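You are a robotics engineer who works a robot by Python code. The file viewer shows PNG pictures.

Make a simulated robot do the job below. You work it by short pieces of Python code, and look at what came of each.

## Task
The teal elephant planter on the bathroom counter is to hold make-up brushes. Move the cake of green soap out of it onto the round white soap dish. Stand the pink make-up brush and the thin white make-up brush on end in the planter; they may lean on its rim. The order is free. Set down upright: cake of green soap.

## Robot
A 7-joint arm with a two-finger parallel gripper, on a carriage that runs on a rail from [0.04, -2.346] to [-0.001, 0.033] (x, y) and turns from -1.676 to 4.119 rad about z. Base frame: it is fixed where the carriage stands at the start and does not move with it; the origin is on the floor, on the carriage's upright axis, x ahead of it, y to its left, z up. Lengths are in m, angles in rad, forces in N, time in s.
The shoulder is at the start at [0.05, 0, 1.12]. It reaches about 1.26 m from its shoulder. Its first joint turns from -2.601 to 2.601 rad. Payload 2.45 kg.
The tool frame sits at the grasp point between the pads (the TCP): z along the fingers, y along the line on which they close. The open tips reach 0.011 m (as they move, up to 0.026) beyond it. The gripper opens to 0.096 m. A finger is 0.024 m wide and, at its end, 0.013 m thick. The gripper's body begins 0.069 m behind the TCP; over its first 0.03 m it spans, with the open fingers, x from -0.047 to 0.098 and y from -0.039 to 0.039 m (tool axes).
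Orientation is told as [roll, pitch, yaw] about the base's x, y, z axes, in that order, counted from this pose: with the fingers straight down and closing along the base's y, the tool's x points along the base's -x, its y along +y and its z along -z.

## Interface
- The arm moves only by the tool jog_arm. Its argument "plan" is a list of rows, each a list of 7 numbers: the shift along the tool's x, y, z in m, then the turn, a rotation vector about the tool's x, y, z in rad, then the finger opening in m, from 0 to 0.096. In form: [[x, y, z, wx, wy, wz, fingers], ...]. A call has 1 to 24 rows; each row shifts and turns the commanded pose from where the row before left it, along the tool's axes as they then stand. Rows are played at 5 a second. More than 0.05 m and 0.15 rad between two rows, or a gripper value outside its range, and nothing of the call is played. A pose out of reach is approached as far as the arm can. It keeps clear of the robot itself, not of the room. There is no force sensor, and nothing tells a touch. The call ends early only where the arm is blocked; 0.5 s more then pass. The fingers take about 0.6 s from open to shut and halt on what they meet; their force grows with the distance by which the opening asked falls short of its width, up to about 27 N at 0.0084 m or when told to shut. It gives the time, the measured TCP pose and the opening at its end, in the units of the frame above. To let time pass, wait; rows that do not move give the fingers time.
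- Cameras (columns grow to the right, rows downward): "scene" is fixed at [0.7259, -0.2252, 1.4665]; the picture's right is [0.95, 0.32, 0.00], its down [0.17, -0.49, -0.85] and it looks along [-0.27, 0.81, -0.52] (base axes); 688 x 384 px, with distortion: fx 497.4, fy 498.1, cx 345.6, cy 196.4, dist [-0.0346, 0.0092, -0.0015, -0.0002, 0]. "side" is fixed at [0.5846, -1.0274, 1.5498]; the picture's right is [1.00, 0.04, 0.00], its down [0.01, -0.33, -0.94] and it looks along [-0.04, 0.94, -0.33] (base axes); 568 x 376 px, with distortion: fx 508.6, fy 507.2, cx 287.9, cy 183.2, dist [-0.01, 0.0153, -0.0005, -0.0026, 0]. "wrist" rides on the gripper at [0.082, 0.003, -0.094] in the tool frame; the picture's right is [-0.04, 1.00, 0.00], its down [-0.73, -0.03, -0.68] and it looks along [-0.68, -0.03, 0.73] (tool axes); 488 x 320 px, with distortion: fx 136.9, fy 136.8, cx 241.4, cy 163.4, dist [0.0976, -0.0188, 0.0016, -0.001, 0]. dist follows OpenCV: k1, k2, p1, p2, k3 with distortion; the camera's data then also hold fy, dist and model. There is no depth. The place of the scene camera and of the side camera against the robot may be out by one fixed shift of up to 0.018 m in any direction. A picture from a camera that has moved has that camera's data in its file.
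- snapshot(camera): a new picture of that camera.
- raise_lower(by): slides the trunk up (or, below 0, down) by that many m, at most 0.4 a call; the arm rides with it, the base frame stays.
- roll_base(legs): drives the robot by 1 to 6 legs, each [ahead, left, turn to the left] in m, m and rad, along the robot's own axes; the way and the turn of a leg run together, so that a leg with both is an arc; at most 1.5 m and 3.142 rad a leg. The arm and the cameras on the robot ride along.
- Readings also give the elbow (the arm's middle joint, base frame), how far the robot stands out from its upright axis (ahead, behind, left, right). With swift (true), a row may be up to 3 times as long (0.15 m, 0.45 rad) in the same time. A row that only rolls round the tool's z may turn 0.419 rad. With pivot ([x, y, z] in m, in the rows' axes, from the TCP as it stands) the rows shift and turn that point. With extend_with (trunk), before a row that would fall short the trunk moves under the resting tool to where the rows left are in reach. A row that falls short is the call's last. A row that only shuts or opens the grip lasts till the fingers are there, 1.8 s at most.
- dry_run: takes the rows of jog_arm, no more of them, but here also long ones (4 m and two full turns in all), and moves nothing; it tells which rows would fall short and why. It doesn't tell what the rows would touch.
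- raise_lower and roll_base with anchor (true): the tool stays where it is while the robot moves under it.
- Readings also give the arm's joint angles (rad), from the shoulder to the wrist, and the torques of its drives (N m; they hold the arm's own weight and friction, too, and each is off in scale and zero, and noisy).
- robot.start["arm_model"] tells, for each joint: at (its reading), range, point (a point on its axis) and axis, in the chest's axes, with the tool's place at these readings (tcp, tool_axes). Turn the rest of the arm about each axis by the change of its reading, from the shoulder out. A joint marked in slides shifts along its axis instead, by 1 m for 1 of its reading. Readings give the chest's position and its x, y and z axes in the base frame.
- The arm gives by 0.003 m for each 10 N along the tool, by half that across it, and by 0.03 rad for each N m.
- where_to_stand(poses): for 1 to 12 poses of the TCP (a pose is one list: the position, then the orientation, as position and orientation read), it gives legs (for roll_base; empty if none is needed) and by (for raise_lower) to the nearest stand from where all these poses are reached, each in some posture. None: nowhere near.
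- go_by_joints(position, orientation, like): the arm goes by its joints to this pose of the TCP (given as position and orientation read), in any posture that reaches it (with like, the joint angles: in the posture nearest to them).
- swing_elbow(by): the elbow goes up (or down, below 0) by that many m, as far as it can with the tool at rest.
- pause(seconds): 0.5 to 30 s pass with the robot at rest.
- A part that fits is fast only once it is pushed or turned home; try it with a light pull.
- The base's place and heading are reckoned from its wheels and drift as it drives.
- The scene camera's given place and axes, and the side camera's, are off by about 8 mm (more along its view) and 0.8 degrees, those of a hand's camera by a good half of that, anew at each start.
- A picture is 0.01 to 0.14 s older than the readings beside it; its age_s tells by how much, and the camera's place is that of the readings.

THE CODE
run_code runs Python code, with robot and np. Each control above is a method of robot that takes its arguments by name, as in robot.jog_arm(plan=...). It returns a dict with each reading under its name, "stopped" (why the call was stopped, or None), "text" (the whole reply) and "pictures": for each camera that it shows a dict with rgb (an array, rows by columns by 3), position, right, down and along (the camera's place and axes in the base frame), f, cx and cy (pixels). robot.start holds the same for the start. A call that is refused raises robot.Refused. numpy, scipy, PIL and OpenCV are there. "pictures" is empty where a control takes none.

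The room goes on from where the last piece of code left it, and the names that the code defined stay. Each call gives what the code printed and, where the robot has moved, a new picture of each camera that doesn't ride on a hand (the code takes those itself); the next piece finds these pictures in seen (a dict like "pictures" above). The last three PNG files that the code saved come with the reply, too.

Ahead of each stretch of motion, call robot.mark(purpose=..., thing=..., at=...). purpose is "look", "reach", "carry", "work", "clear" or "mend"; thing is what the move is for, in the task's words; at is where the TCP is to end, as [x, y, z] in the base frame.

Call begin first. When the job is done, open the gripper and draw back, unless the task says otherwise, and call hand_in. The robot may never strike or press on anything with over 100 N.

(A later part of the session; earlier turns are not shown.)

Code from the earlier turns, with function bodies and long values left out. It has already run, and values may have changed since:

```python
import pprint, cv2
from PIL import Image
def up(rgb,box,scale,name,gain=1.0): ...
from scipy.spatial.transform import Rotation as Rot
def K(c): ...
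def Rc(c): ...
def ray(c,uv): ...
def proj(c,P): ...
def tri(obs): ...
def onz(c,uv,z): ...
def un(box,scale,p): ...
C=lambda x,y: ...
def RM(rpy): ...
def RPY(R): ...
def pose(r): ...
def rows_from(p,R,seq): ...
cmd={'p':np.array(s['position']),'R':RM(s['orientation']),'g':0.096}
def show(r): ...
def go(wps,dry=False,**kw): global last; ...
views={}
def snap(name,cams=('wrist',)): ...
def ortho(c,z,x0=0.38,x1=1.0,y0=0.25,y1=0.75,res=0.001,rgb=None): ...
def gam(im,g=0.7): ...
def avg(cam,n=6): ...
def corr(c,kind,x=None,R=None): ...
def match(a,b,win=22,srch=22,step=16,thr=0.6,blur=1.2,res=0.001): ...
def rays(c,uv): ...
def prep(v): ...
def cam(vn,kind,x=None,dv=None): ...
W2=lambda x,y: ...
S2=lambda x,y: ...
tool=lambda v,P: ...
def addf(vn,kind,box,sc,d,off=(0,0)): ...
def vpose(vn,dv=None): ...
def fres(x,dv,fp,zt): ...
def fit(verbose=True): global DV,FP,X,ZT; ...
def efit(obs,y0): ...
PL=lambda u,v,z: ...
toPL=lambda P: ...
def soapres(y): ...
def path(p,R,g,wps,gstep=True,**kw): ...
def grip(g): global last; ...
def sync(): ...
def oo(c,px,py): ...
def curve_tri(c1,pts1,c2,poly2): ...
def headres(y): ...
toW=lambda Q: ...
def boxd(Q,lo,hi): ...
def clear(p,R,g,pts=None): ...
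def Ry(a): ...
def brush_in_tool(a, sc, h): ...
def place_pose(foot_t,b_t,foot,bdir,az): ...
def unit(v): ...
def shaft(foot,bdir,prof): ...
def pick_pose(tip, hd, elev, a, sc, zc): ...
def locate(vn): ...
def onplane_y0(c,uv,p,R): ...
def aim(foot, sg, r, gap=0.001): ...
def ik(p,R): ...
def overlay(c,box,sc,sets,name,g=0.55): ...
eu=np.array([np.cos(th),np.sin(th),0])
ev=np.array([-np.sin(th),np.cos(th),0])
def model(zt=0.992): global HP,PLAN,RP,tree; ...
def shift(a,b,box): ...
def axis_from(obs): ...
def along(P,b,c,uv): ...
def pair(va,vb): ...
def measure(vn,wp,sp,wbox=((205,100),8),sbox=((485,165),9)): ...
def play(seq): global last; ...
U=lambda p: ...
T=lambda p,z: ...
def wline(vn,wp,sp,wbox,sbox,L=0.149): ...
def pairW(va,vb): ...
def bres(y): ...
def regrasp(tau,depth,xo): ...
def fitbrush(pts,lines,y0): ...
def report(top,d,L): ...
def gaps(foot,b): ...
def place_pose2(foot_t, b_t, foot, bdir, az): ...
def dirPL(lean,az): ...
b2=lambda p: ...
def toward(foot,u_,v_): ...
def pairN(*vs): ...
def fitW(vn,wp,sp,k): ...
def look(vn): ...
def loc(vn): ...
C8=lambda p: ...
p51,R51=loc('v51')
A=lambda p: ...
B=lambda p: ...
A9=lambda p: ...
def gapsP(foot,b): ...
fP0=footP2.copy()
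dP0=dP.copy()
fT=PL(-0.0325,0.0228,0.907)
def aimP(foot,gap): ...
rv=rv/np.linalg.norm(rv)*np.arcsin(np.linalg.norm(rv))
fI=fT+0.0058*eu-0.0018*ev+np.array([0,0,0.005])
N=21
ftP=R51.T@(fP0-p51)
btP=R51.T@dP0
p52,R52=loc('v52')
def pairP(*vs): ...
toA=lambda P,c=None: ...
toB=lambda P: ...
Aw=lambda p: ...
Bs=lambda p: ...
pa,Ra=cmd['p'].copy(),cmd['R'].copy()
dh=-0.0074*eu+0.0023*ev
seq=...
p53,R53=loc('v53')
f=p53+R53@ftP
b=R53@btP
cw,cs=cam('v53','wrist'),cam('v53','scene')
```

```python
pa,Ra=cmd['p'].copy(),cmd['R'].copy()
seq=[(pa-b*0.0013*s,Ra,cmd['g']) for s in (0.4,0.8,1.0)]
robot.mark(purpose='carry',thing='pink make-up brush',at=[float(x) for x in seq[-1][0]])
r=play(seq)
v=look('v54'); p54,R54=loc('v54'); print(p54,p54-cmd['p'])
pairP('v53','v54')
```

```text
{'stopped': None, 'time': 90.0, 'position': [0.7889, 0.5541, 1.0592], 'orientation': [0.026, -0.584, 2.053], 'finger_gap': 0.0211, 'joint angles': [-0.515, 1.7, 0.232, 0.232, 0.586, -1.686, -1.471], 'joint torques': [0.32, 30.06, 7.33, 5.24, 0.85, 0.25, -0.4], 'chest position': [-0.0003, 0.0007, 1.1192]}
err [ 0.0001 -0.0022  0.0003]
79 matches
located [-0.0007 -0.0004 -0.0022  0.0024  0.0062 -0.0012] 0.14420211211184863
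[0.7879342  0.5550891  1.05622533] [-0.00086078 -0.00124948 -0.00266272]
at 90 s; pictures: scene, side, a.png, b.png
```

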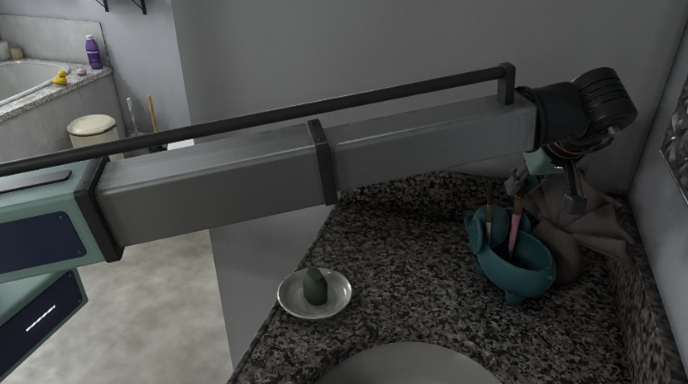

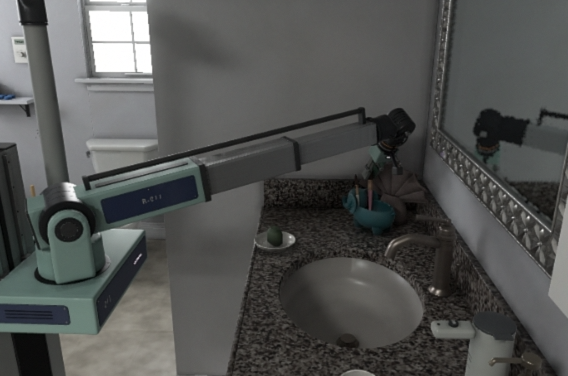

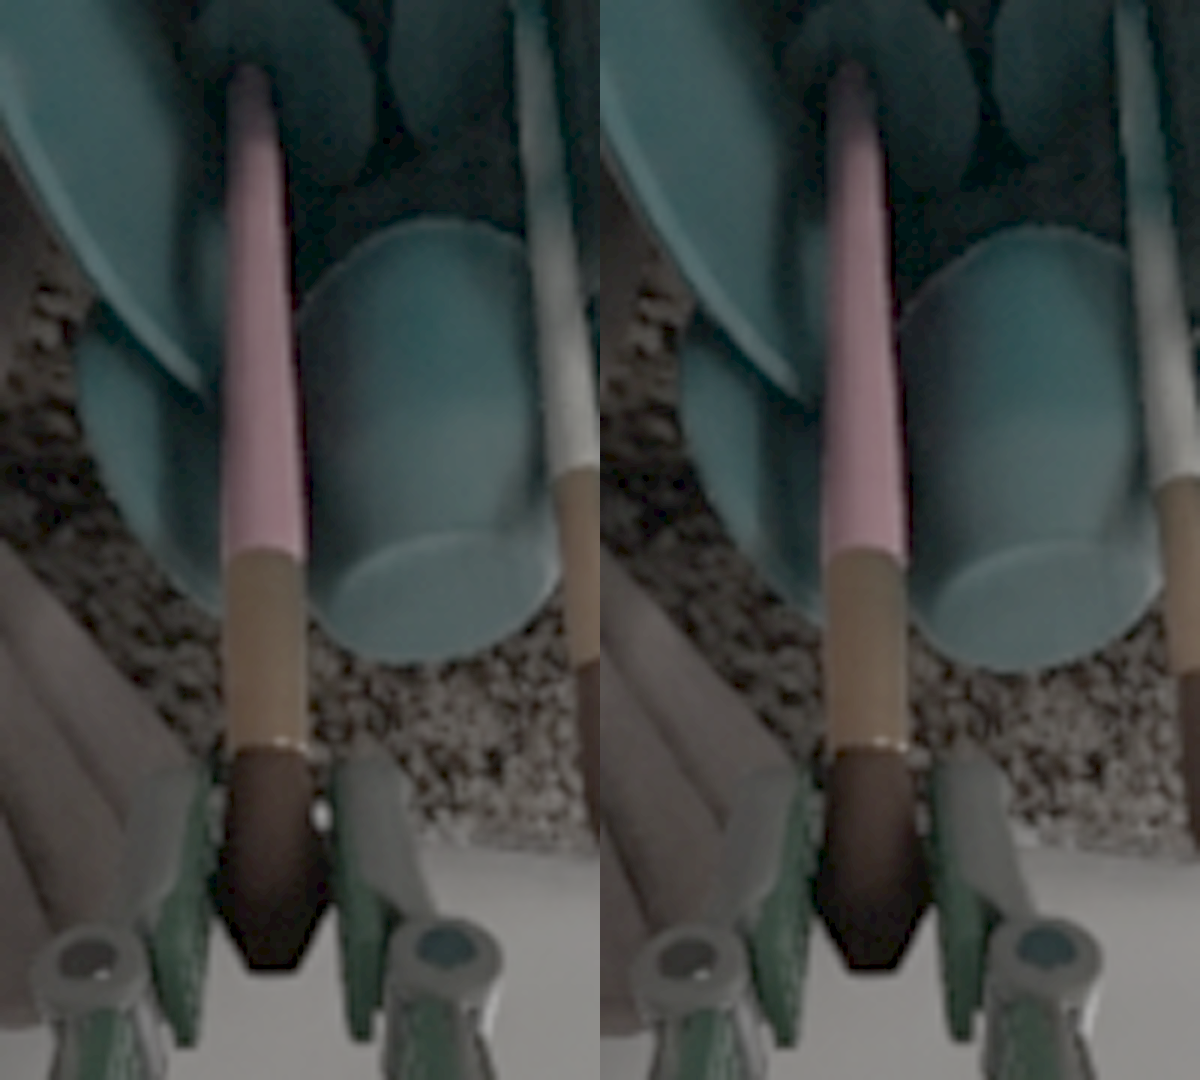

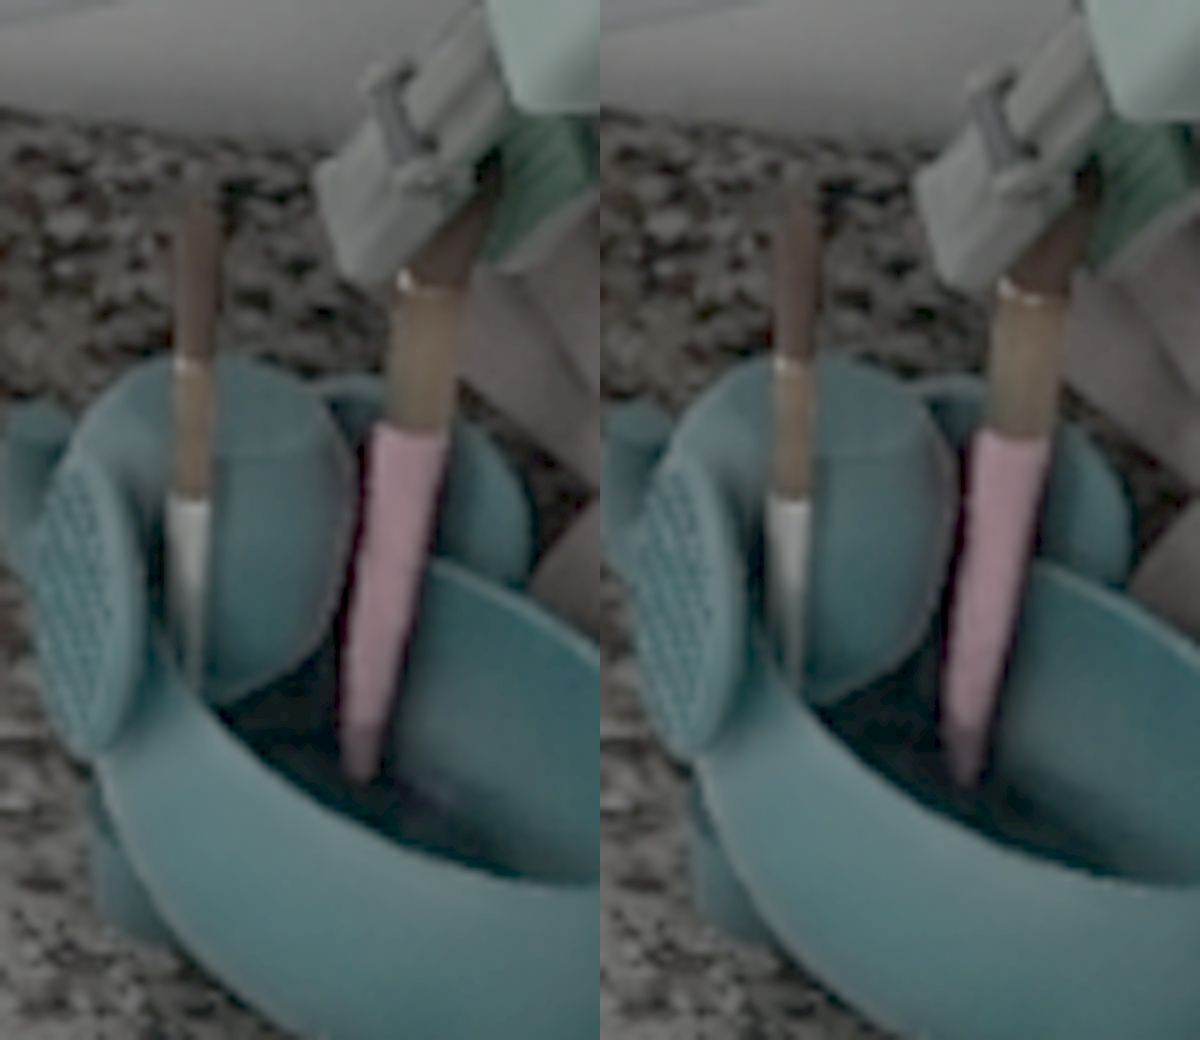

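```python
def prof(vn,kind,box):
    x0,y0,x1,y1=box; im=views[vn][kind]['rgb'][y0:y1,x0:x1].astype(float); return im
ims=[cv2.resize(views[k]['wrist']['rgb'][2:42,220:256],None,fx=11,fy=11,interpolation=cv2.INTER_CUBIC) for k in ('v52','v53','v54')]
ims2=[cv2.resize(views[k]['scene']['rgb'][230:270,493:529],None,fx=11,fy=11,interpolation=cv2.INTER_CUBIC) for k in ('v52','v53','v54')]
Image.fromarray(gam(np.clip(np.vstack([np.hstack(ims),np.hstack(ims2)]).astype(float)*2.2,0,255).astype(np.uint8),0.5)).save('a.png')
gp=ftP+0.142*btP
cw,cs=cam('v54','wrist'),cam('v54','scene')
pp=views['v54']['p']*0.5+p54*0.5; RR=Rot.from_matrix([views['v54']['R'],R54]).mean().as_matrix()
for ang in (0,1,2,3):
    Qy=Rot.from_rotvec([0,np.radians(ang),0]).as_matrix(); bt_=Qy@btP; ft_=gp-0.142*bt_
    f=pp+RR@ft_; b=RR@bt_
    print(ang,'wrist',[toA(p54+R54@(ft_+s*bt_)) for s in (0,0.089)],'scene',[toB(f+s*b) for s in (0,0.089,0.1225)],toPL(f),np.degrees(np.arccos(b[2])).round(1),gapsP(f,b).round(4))
```

```text
0 wrist [array([253.,  84.]), array([266., 568.])] scene [array([346., 788.]), array([408., 436.]), array([433., 295.])] [-0.0334  0.0226  0.9055] 6.6 [0.0001 0.0002 0.0068]
1 wrist [array([252.,  68.]), array([265., 566.])] scene [array([351., 794.]), array([410., 438.]), array([434., 295.])] [-0.0311  0.022   0.9058] 7.5 [0.0009 0.0012 0.0073]
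2 wrist [array([251.,  51.]), array([265., 563.])] scene [array([356., 799.]), array([412., 439.]), array([435., 296.])] [-0.0287  0.0214  0.9061] 8.5 [0.0017 0.0023 0.0079]
3 wrist [array([250.,  34.]), array([265., 560.])] scene [array([361., 805.]), array([415., 441.]), array([436., 297.])] [-0.0263  0.0208  0.9065] 9.5 [0.0026 0.0034 0.0085]
at 90 s; pictures: a.png
```

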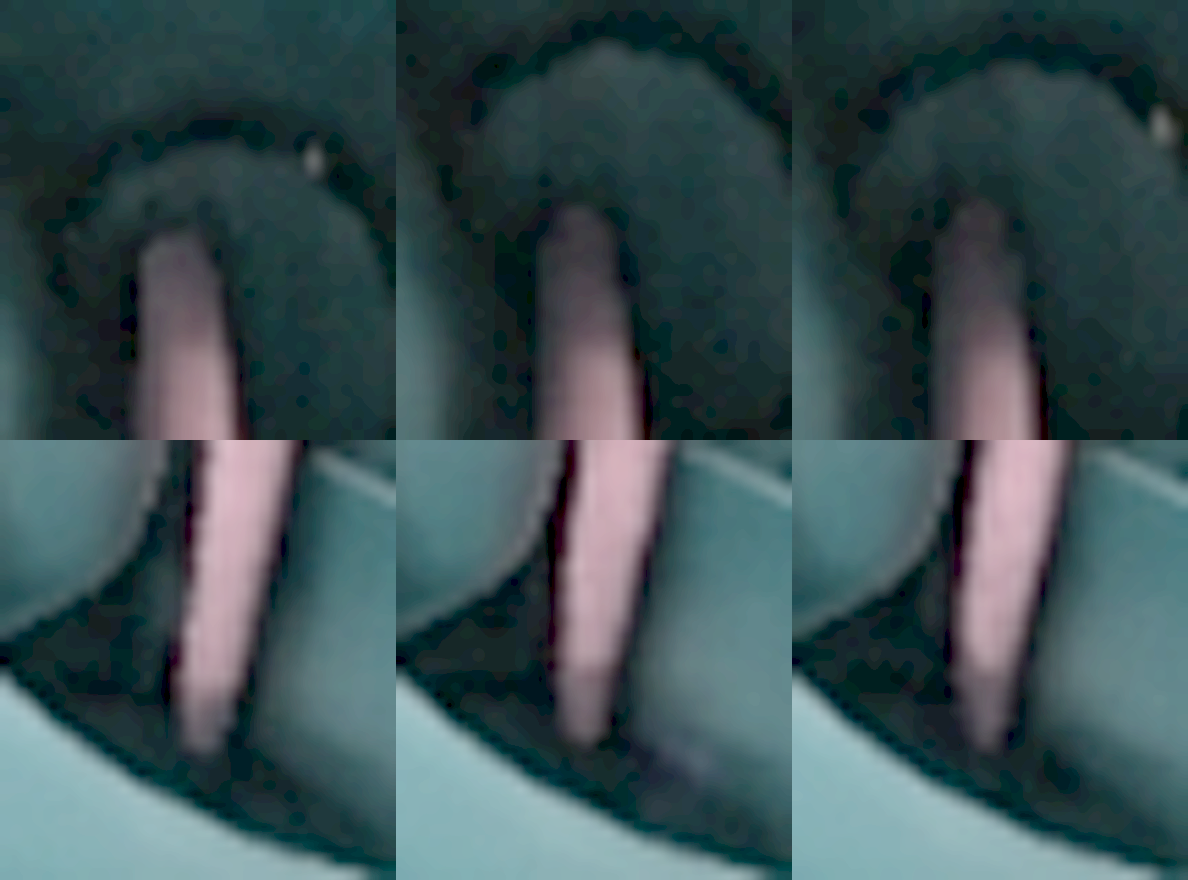

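```python
ks=[k for k in views if 'scene' in views[k]]; print(ks)
tiles=[]
for k in ks:
    im=gam(cv2.resize(views[k]['scene']['rgb'][175:270,480:535],None,fx=2.5,fy=2.5,interpolation=cv2.INTER_CUBIC),0.5).copy(); cv2.putText(im,k,(2,14),0,0.5,(255,255,0),1); tiles.append(im)
while len(tiles)%10: tiles.append(np.zeros_like(tiles[0]))
Image.fromarray(np.vstack([np.hstack(tiles[i:i+10]) for i in range(0,len(tiles),10)])).save('a.png')
```

```text
['v0', 'v1', 'v2', 'v3', 'v4', 'v5', 'v6', 'v7', 'v8', 'v9', 'v10', 'v11', 'v13', 'v14', 'v15', 'v16', 'v17', 'v18', 'v19', 'v20', 'v21', 'v22', 'v23', 'v24', 'v25', 'v26', 'v27', 'v28', 'v29', 'v30', 'v31', 'v32', 'v33', 'v34', 'v35', 'v36', 'v37', 'v38', 'v39', 'v40', 'v41', 'v42', 'v43', 'v44', 'v45', 'v46', 'v47', 'v48', 'v49', 'v50', 'v51', 'v52', 'v53', 'v54']
at 90 s; pictures: a.png
```

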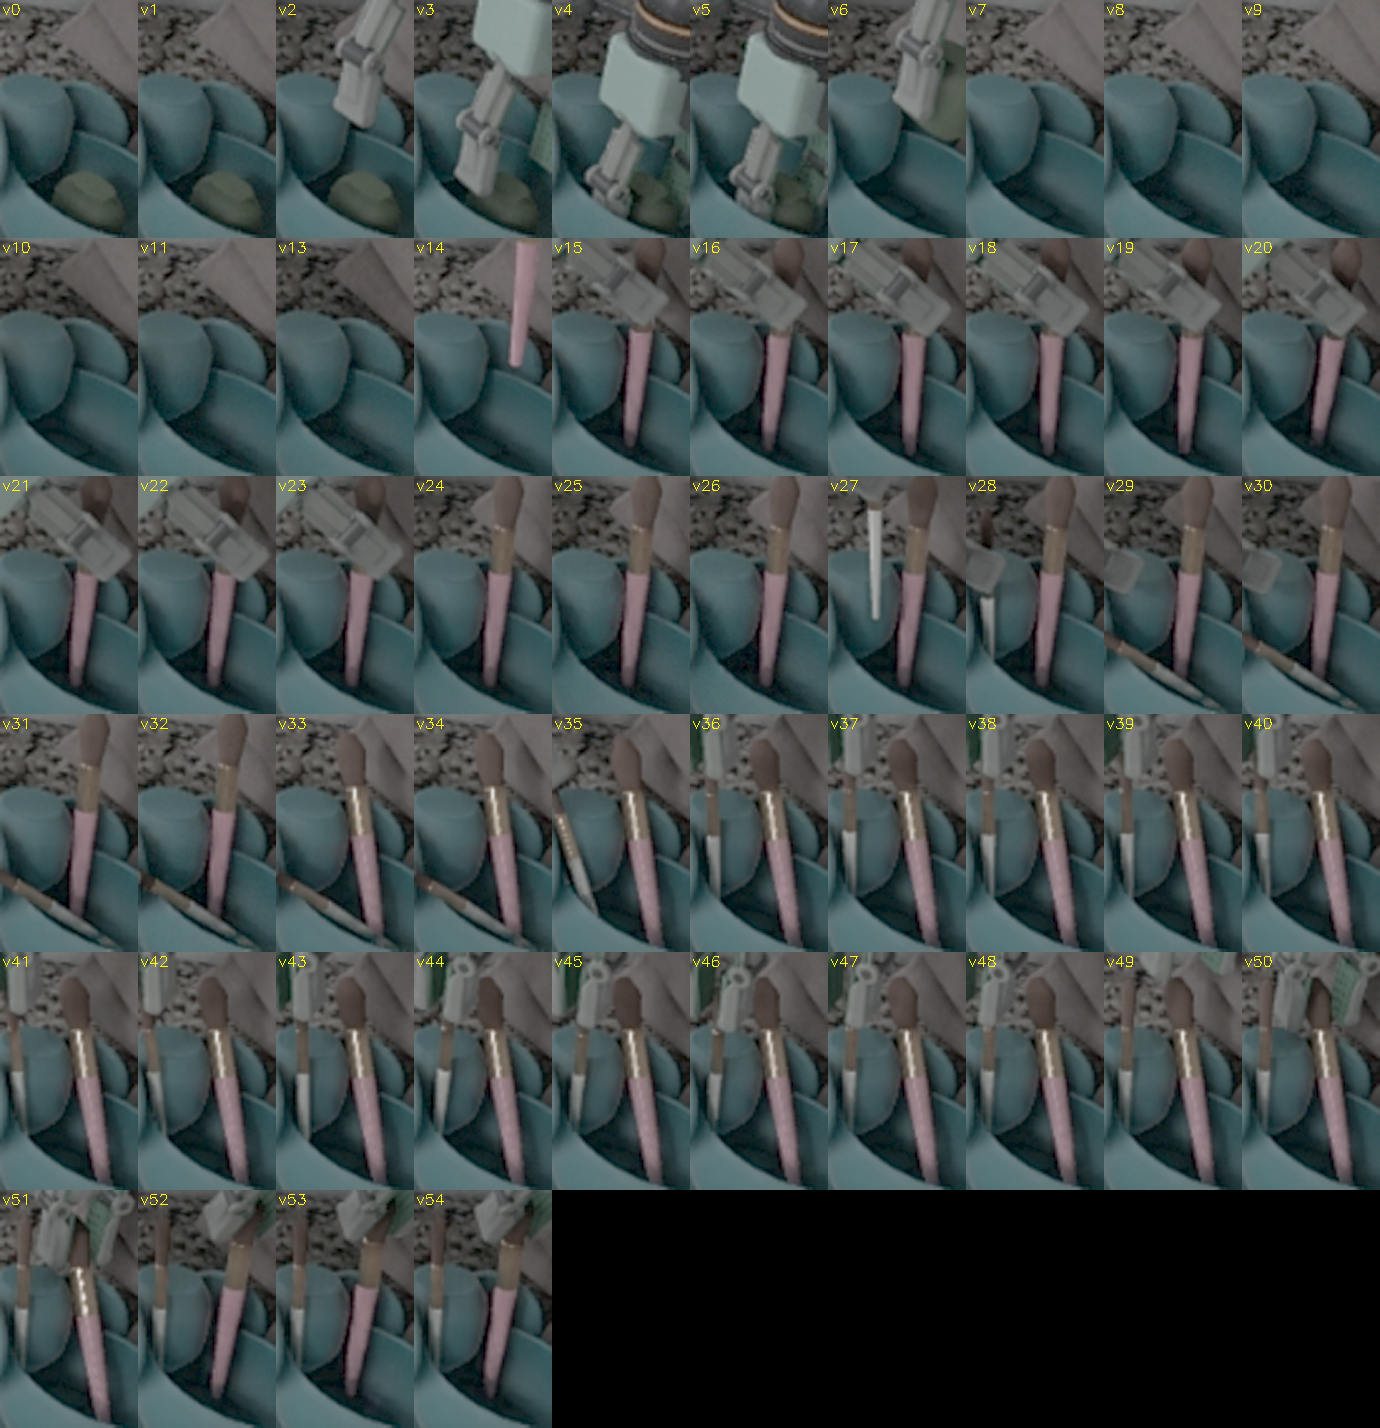

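```python
ref=np.mean([views[k]['scene']['rgb'].astype(float) for k in ('v24','v25','v26')],0)
cur=avg('scene',12)['rgb'].astype(float)
print('planter shift',shift({'rgb':ref},{'rgb':cur},(500,250,556,305)))
def crop(im): return gam(cv2.resize(np.clip(im[185:265,492:528],0,255).astype(np.uint8),None,fx=13,fy=13,interpolation=cv2.INTER_CUBIC),0.5)
Image.fromarray(np.hstack([crop(ref),crop(cur),crop(views['v53']['scene']['rgb'])])).save('a.png')
def cen(im,y):
    rr=np.clip((im[y,503:526,0]-im[y,503:526,1]*0.85)-3,0,None); return (rr*np.arange(503,526)).sum()/rr.sum()
for y in range(217,258,4): print(y,[round(cen(im,y),2) for im in (ref,cur,views['v53']['scene']['rgb'].astype(float),views['v52']['scene']['rgb'].astype(float))])
for nm,im in (('ref',ref),('cur',cur),('v53',views['v53']['scene']['rgb'].astype(float)),('v52',views['v52']['scene']['rgb'].astype(float))):
    x=int(round(cen(im,217))); print(nm,'blue at ferrule edge',im[209:220,x-1:x+2,2].mean(1).round(0))
    x=int(round(cen(im,253)-0.7)); print(nm,'red at foot',im[252:263,x-1:x+2,0].mean(1).round(0))
```

```text
planter shift [0.18 0.02]
217 [np.float64(513.36), np.float64(515.39), np.float64(515.04), np.float64(517.36)]
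221 [np.float64(513.1), np.float64(514.69), np.float64(514.51), np.float64(516.61)]
225 [np.float64(512.67), np.float64(514.23), np.float64(513.98), np.float64(515.98)]
229 [np.float64(512.28), np.float64(513.79), np.float64(513.29), np.float64(515.17)]
233 [np.float64(511.79), np.float64(512.92), np.float64(512.51), np.float64(514.48)]
237 [np.float64(511.22), np.float64(512.33), np.float64(511.84), np.float64(513.81)]
241 [np.float64(510.85), np.float64(511.6), np.float64(510.96), np.float64(513.2)]
245 [np.float64(510.76), np.float64(510.8), np.float64(510.49), np.float64(512.53)]
249 [np.float64(510.28), np.float64(510.44), np.float64(509.88), np.float64(511.79)]
253 [np.float64(509.81), np.float64(510.18), np.float64(509.55), np.float64(511.0)]
code115:7: RuntimeWarning: invalid value encountered in scalar divide
  rr=np.clip((im[y,503:526,0]-im[y,503:526,1]*0.85)-3,0,None); return (rr*np.arange(503,526)).sum()/rr.sum()
257 [np.float64(509.99), np.float64(nan), np.float64(nan), np.float64(nan)]
ref blue at ferrule edge [30. 30. 29. 30. 32. 50. 71. 70. 68. 68. 68.]
ref red at foot [32. 29. 26. 23. 20. 16. 10.  3.  1.  0.  4.]
cur blue at ferrule edge [25. 23. 23. 21. 22. 33. 58. 67. 65. 65. 64.]
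cur red at foot [16. 14. 13. 10.  9.  5.  2.  1.  1.  0.  5.]
v53 blue at ferrule edge [23. 23. 22. 21. 26. 50. 65. 64. 63. 62. 62.]
v53 red at foot [25. 23. 20. 18. 14.  6.  2.  1.  0.  0.  5.]
v52 blue at ferrule edge [29. 28. 27. 27. 26. 35. 61. 70. 68. 67. 66.]
v52 red at foot [35. 27. 21. 17. 14. 11.  4.  1.  1.  0.  1.]
at 90 s; pictures: a.png
```

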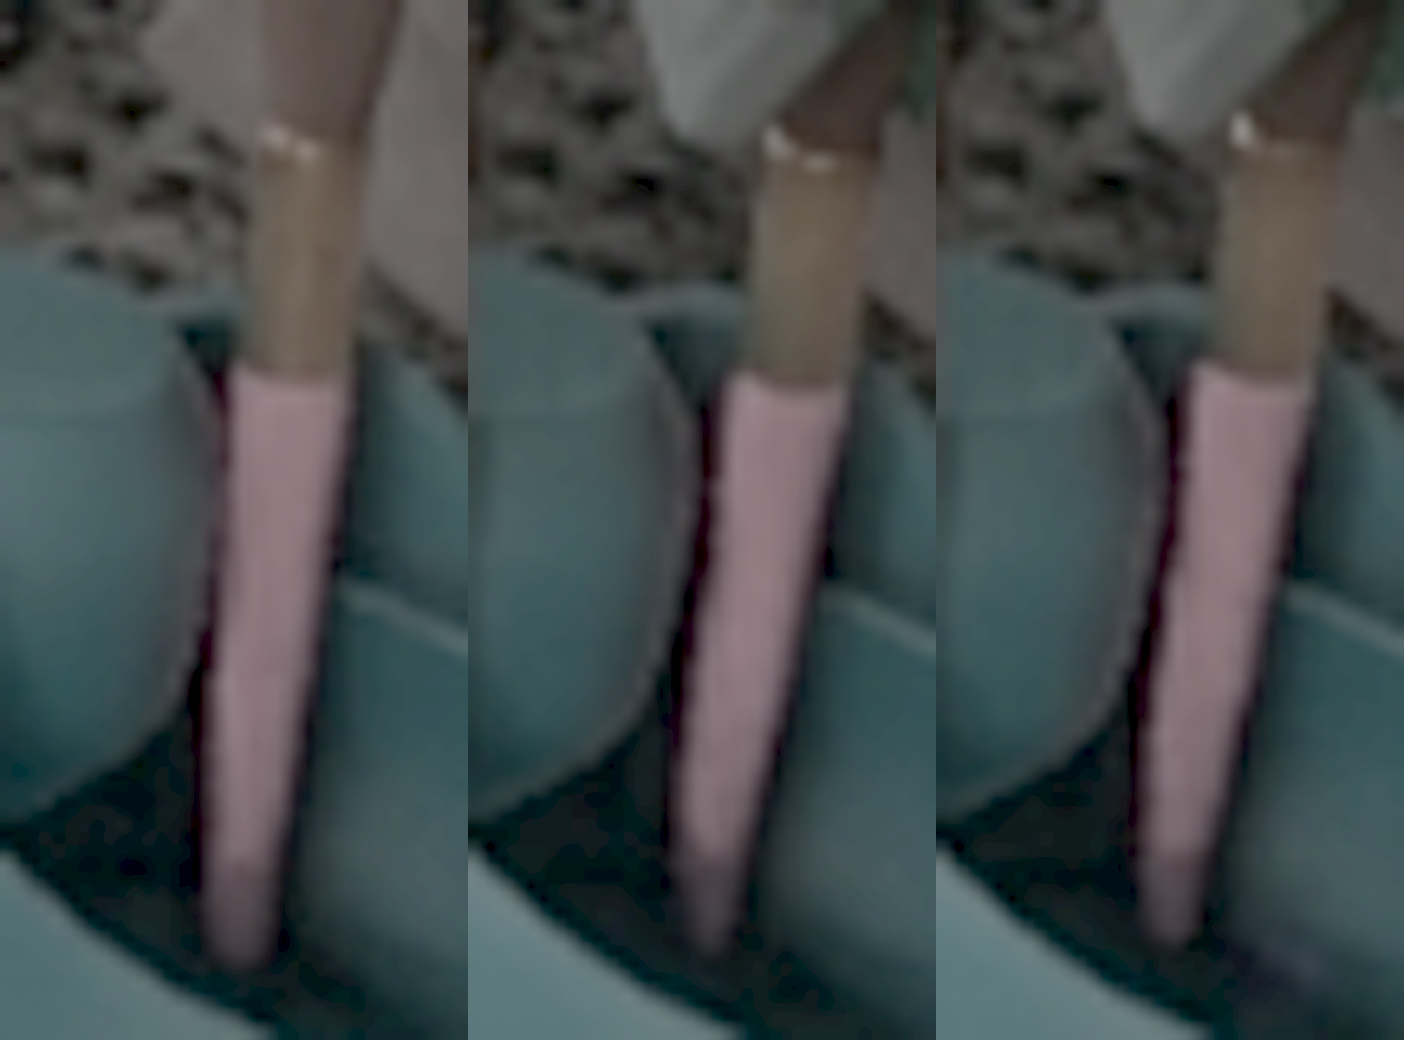

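```python
pa,Ra=cmd['p'].copy(),cmd['R'].copy()
dh=0.0016*(np.cos(np.radians(222))*eu+np.sin(np.radians(222))*ev)
seq=[(pa+dh*s+np.array([0,0,-0.0012*z]),Ra,cmd['g']) for s,z in ((0.4,0.0),(0.8,0.25),(1,0.6),(1,1))]
robot.mark(purpose='carry',thing='pink make-up brush',at=[float(x) for x in seq[-1][0]])
r=play(seq)
v=look('v55'); cur54=cur; cur=avg('scene',12)['rgb'].astype(float)
def rep(lst):
    for y in (217,225,229,233,241,249,253): print(y,[float(round(cen(im,y),2)) for im in lst])
    for im in lst:
        x=int(round(cen(im,217))); x2=int(round(cen(im,253)-0.7)); print(im[211:218,x-1:x+2,2].mean(1).round(0),im[252:262,x2-1:x2+2,0].mean(1).round(0))
rep([ref,cur54,cur])
Image.fromarray(np.hstack([crop(ref),crop(cur54),crop(cur)])).save('b.png')
ims=[cv2.resize(views[k]['wrist']['rgb'][2:42,220:256],None,fx=11,fy=11,interpolation=cv2.INTER_CUBIC) for k in ('v53','v54','v55')]
Image.fromarray(gam(np.clip(np.hstack(ims).astype(float)*2.2,0,255).astype(np.uint8),0.5)).save('a.png')
print([robot.snapshot(camera='wrist').get('joint torques') for _ in range(3)])
```

```text
{'stopped': None, 'time': 90.9, 'position': [0.7867, 0.5555, 1.0571], 'orientation': [0.017, -0.582, 2.056], 'finger_gap': 0.0211, 'joint angles': [-0.517, 1.7, 0.232, 0.232, 0.588, -1.681, -1.473], 'joint torques': [0.22, 28.5, 6.03, 2.88, 0.55, 0.0, -0.19], 'chest position': [-0.0004, 0.0006, 1.1192]}
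err [-0.0005 -0.001  -0.0006]
217 [513.36, 515.39, 514.67]
225 [512.67, 514.23, 513.76]
229 [512.28, 513.79, 512.96]
233 [511.79, 512.92, 512.35]
241 [510.85, 511.6, 510.98]
249 [510.28, 510.44, 510.13]
253 [509.81, 510.18, 509.77]
[29. 30. 32. 50. 71. 70. 68.] [32. 29. 26. 23. 20. 16. 10.  3.  1.  0.]
[23. 21. 22. 33. 58. 67. 65.] [16. 14. 13. 10.  9.  5.  2.  1.  1.  0.]
[22. 23. 22. 26. 47. 60. 61.] [24. 21. 18. 15. 12.  8.  3.  1.  1.  0.]
[None, None, None]
at 91 s; pictures: scene, side, b.png, a.png
```

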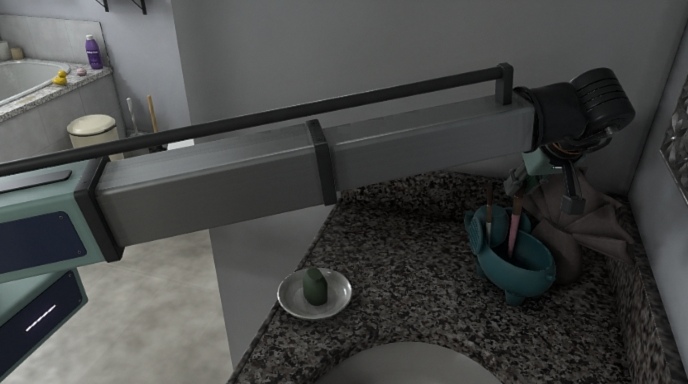

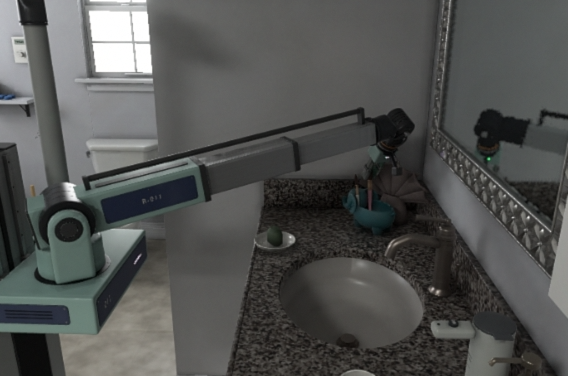

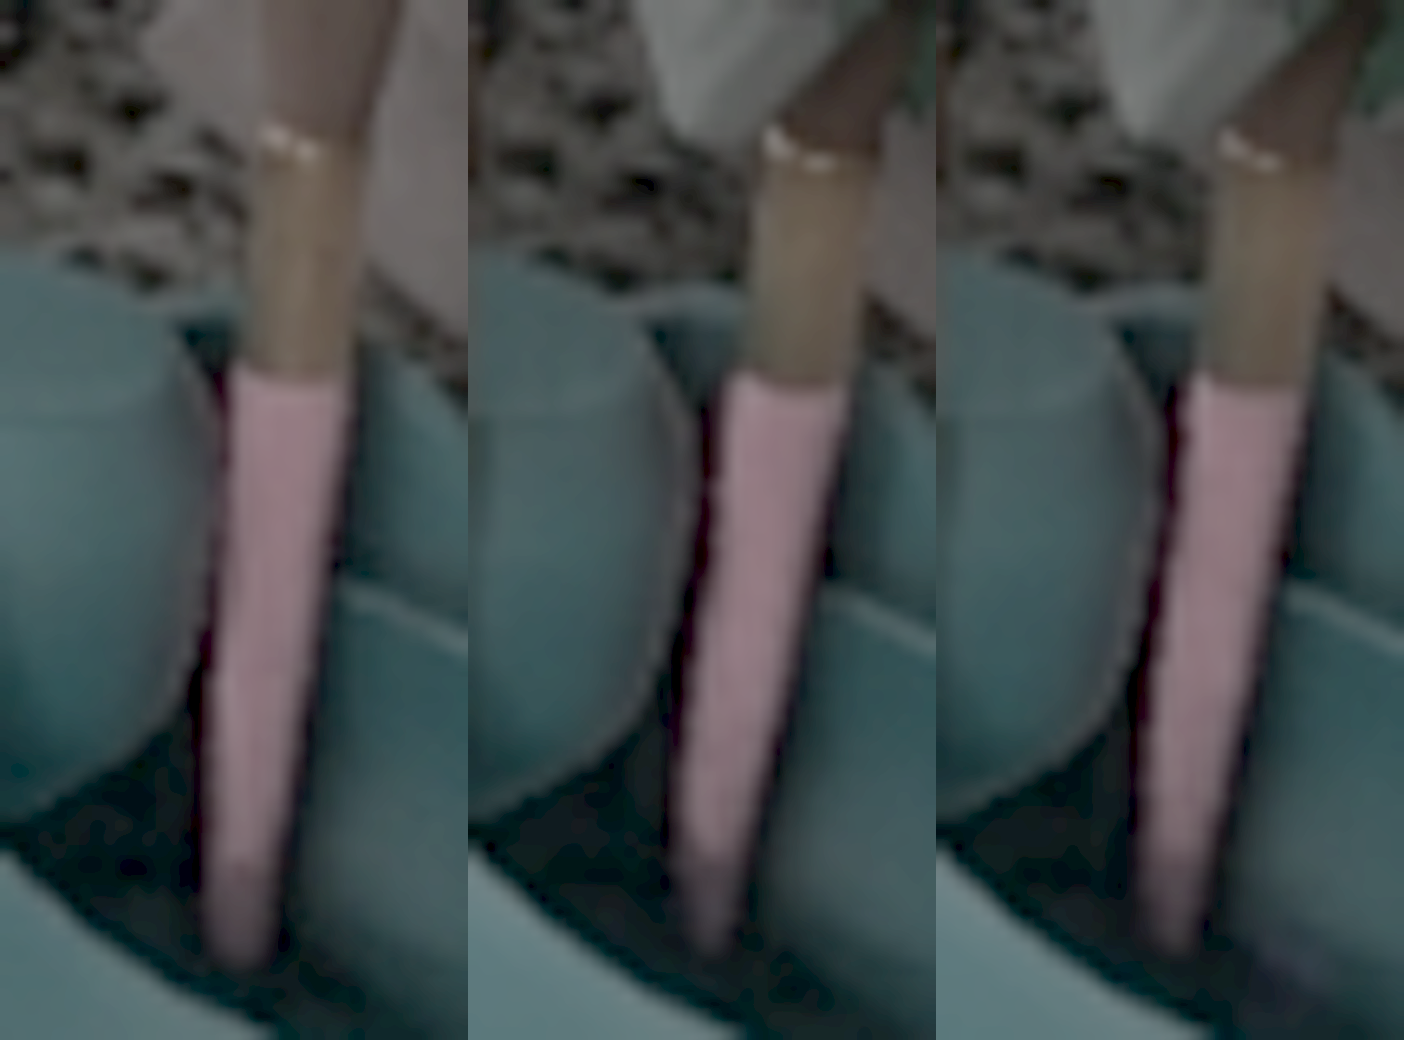

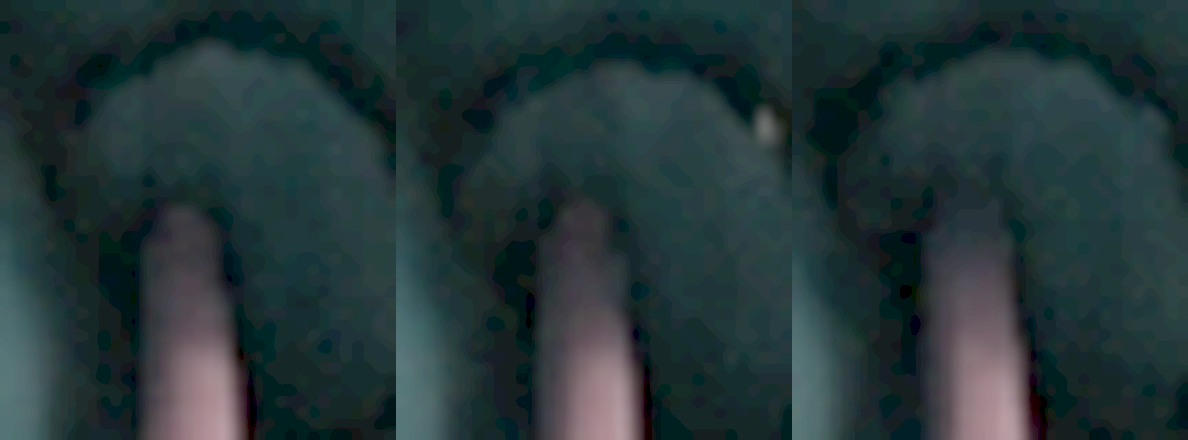

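```python
pa,Ra=cmd['p'].copy(),cmd['R'].copy()
dh=0.0028*(np.cos(np.radians(167))*eu+np.sin(np.radians(167))*ev)+np.array([0,0,-0.0002])
seq=[(pa+dh*s,Ra,cmd['g']) for s in (0.2,0.45,0.7,0.9,1)]
robot.mark(purpose='carry',thing='pink make-up brush',at=[float(x) for x in seq[-1][0]])
r=play(seq)
v=look('v56'); cur55=cur; cur=avg('scene',12)['rgb'].astype(float)
rep([ref,cur55,cur]); print('planter shift',shift({'rgb':ref},{'rgb':cur},(500,250,556,305)))
Image.fromarray(np.hstack([crop(ref),crop(cur55),crop(cur)])).save('b.png')
ims=[cv2.resize(views[k]['wrist']['rgb'][2:42,220:256],None,fx=11,fy=11,interpolation=cv2.INTER_CUBIC) for k in ('v54','v55','v56')]
Image.fromarray(gam(np.clip(np.hstack(ims).astype(float)*2.2,0,255).astype(np.uint8),0.5)).save('a.png')
```

```text
{'stopped': None, 'time': 92.2, 'position': [0.7861, 0.5564, 1.057], 'orientation': [0.019, -0.582, 2.054], 'finger_gap': 0.0211, 'joint angles': [-0.518, 1.7, 0.232, 0.232, 0.586, -1.681, -1.471], 'joint torques': [-0.87, 27.87, 6.36, 2.97, 0.56, 0.29, -0.3], 'chest position': [-0.0005, 0.0005, 1.1192]}
err [ 0.0003 -0.0025 -0.0005]
217 [513.36, 514.67, 514.29]
225 [512.67, 513.76, 513.29]
229 [512.28, 512.96, 512.71]
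233 [511.79, 512.35, 512.12]
241 [510.85, 510.98, 510.85]
249 [510.28, 510.13, 509.85]
253 [509.81, 509.77, 509.75]
[29. 30. 32. 50. 71. 70. 68.] [32. 29. 26. 23. 20. 16. 10.  3.  1.  0.]
[22. 23. 22. 26. 47. 60. 61.] [24. 21. 18. 15. 12.  8.  3.  1.  1.  0.]
[23. 22. 22. 33. 61. 69. 69.] [24. 21. 18. 15. 12.  7.  3.  1.  1.  0.]
planter shift [ 0.17 -0.01]
at 92 s; pictures: scene, side, b.png, a.png
```

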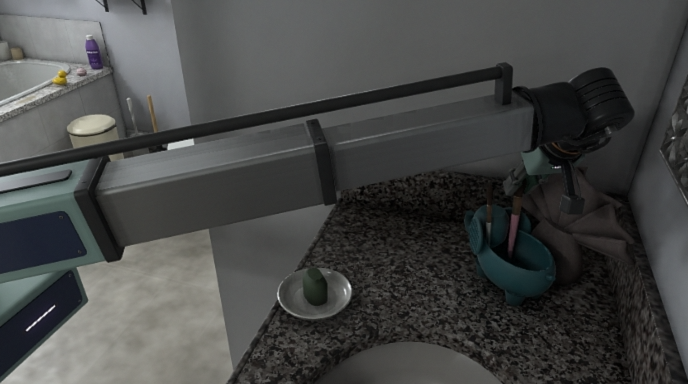

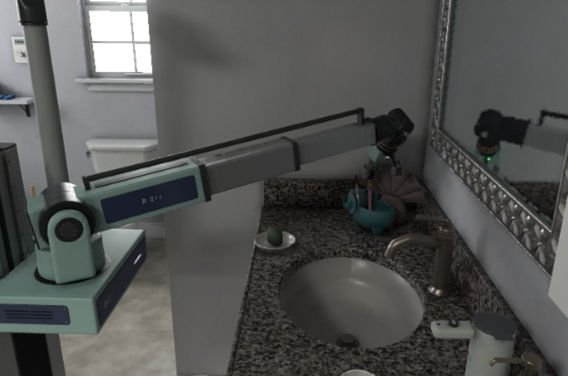

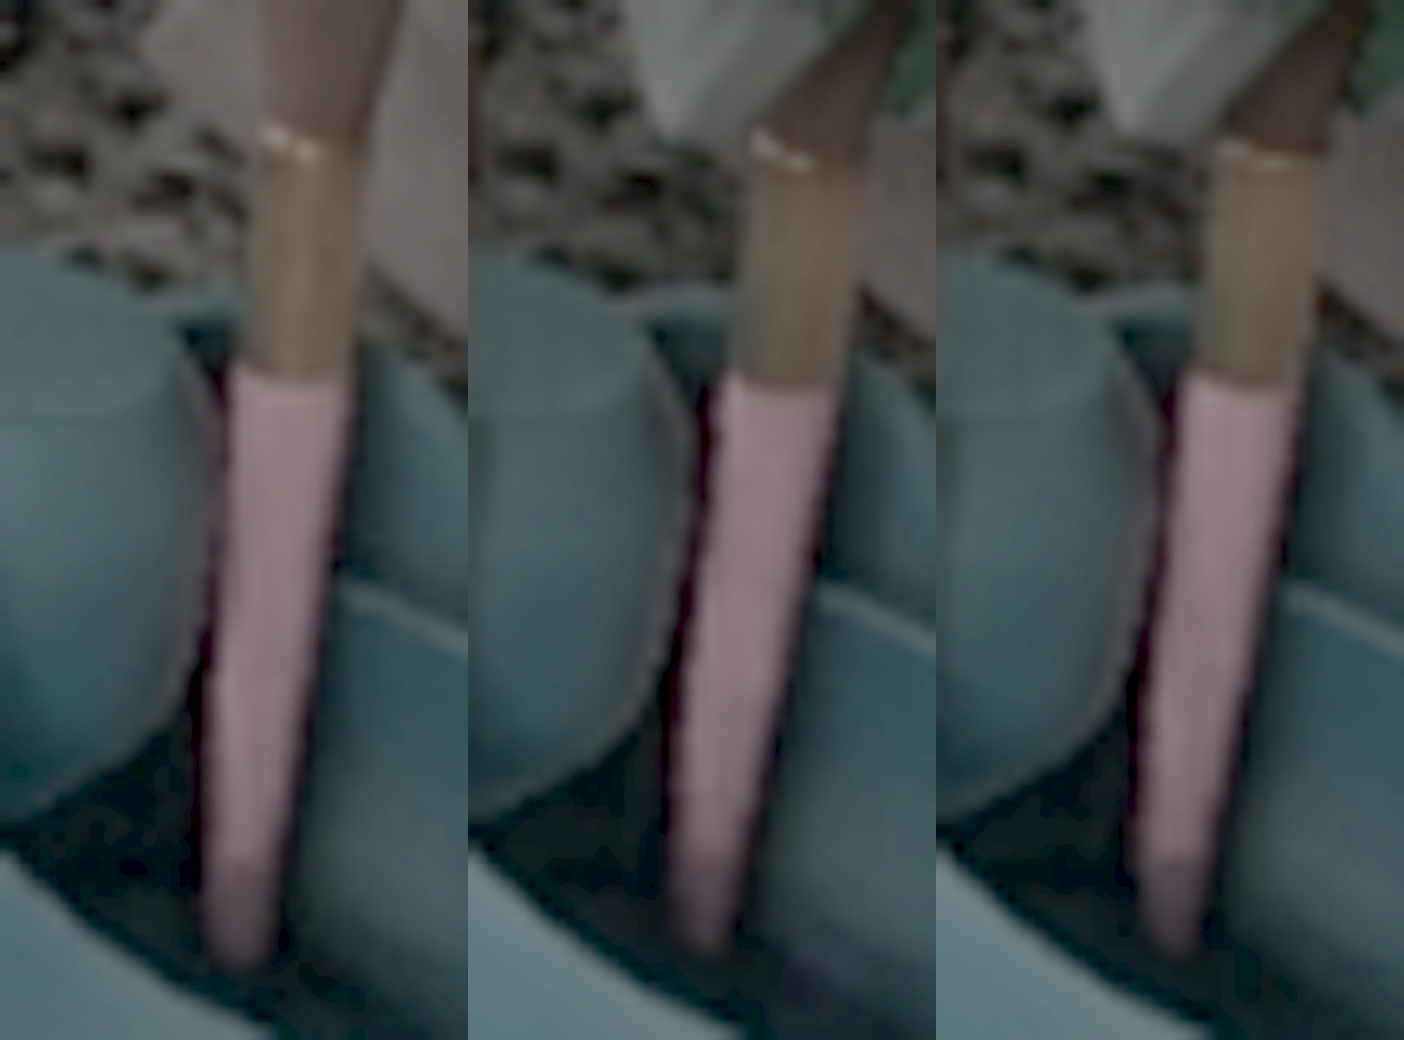

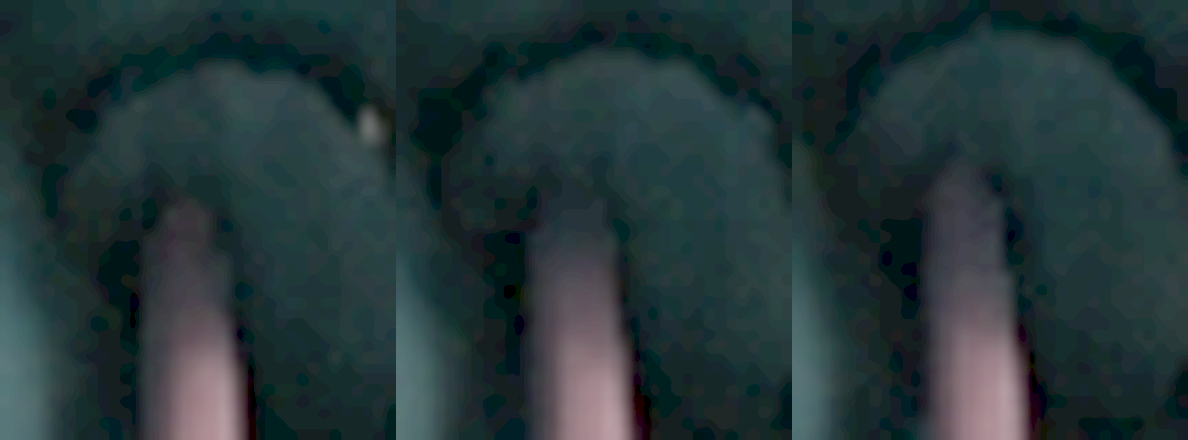

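```python
robot.mark(purpose='clear',thing='pink make-up brush',at=[float(x) for x in cmd['p']])
r=grip(0.0255)
v=look('v57'); cur56=cur; cur=avg('scene',12)['rgb'].astype(float)
rep([ref,cur56,cur]); print('planter shift',shift({'rgb':ref},{'rgb':cur},(500,250,556,305)))
pairP('v56','v57')
```

```text
{'stopped': None, 'time': 92.9, 'position': [0.785, 0.5574, 1.0554], 'orientation': [0.019, -0.582, 2.054], 'finger_gap': 0.0252, 'joint angles': [-0.518, 1.698, 0.23, 0.23, 0.588, -1.679, -1.473], 'joint torques': [-0.61, 31.28, 6.8, 3.87, 0.81, 0.07, -0.36], 'chest position': [-0.0004, 0.0007, 1.1191]}
217 [513.36, 514.29, 513.46]
225 [512.67, 513.29, 516.57]
229 [512.28, 512.71, 517.73]
233 [511.79, 512.12, 518.86]
241 [510.85, 510.85, 520.68]
249 [510.28, 509.85, 522.4]
253 [509.81, 509.75, 523.09]
[29. 30. 32. 50. 71. 70. 68.] [32. 29. 26. 23. 20. 16. 10.  3.  1.  0.]
[23. 22. 22. 33. 61. 69. 69.] [24. 21. 18. 15. 12.  7.  3.  1.  1.  0.]
[19. 20. 21. 21. 21. 20. 21.] [94. 92. 85. 77. 68. 59. 49. 40. 30. 17.]
planter shift [2.04 1.32]
at 93 s; pictures: scene, side, a.png, b.png
```

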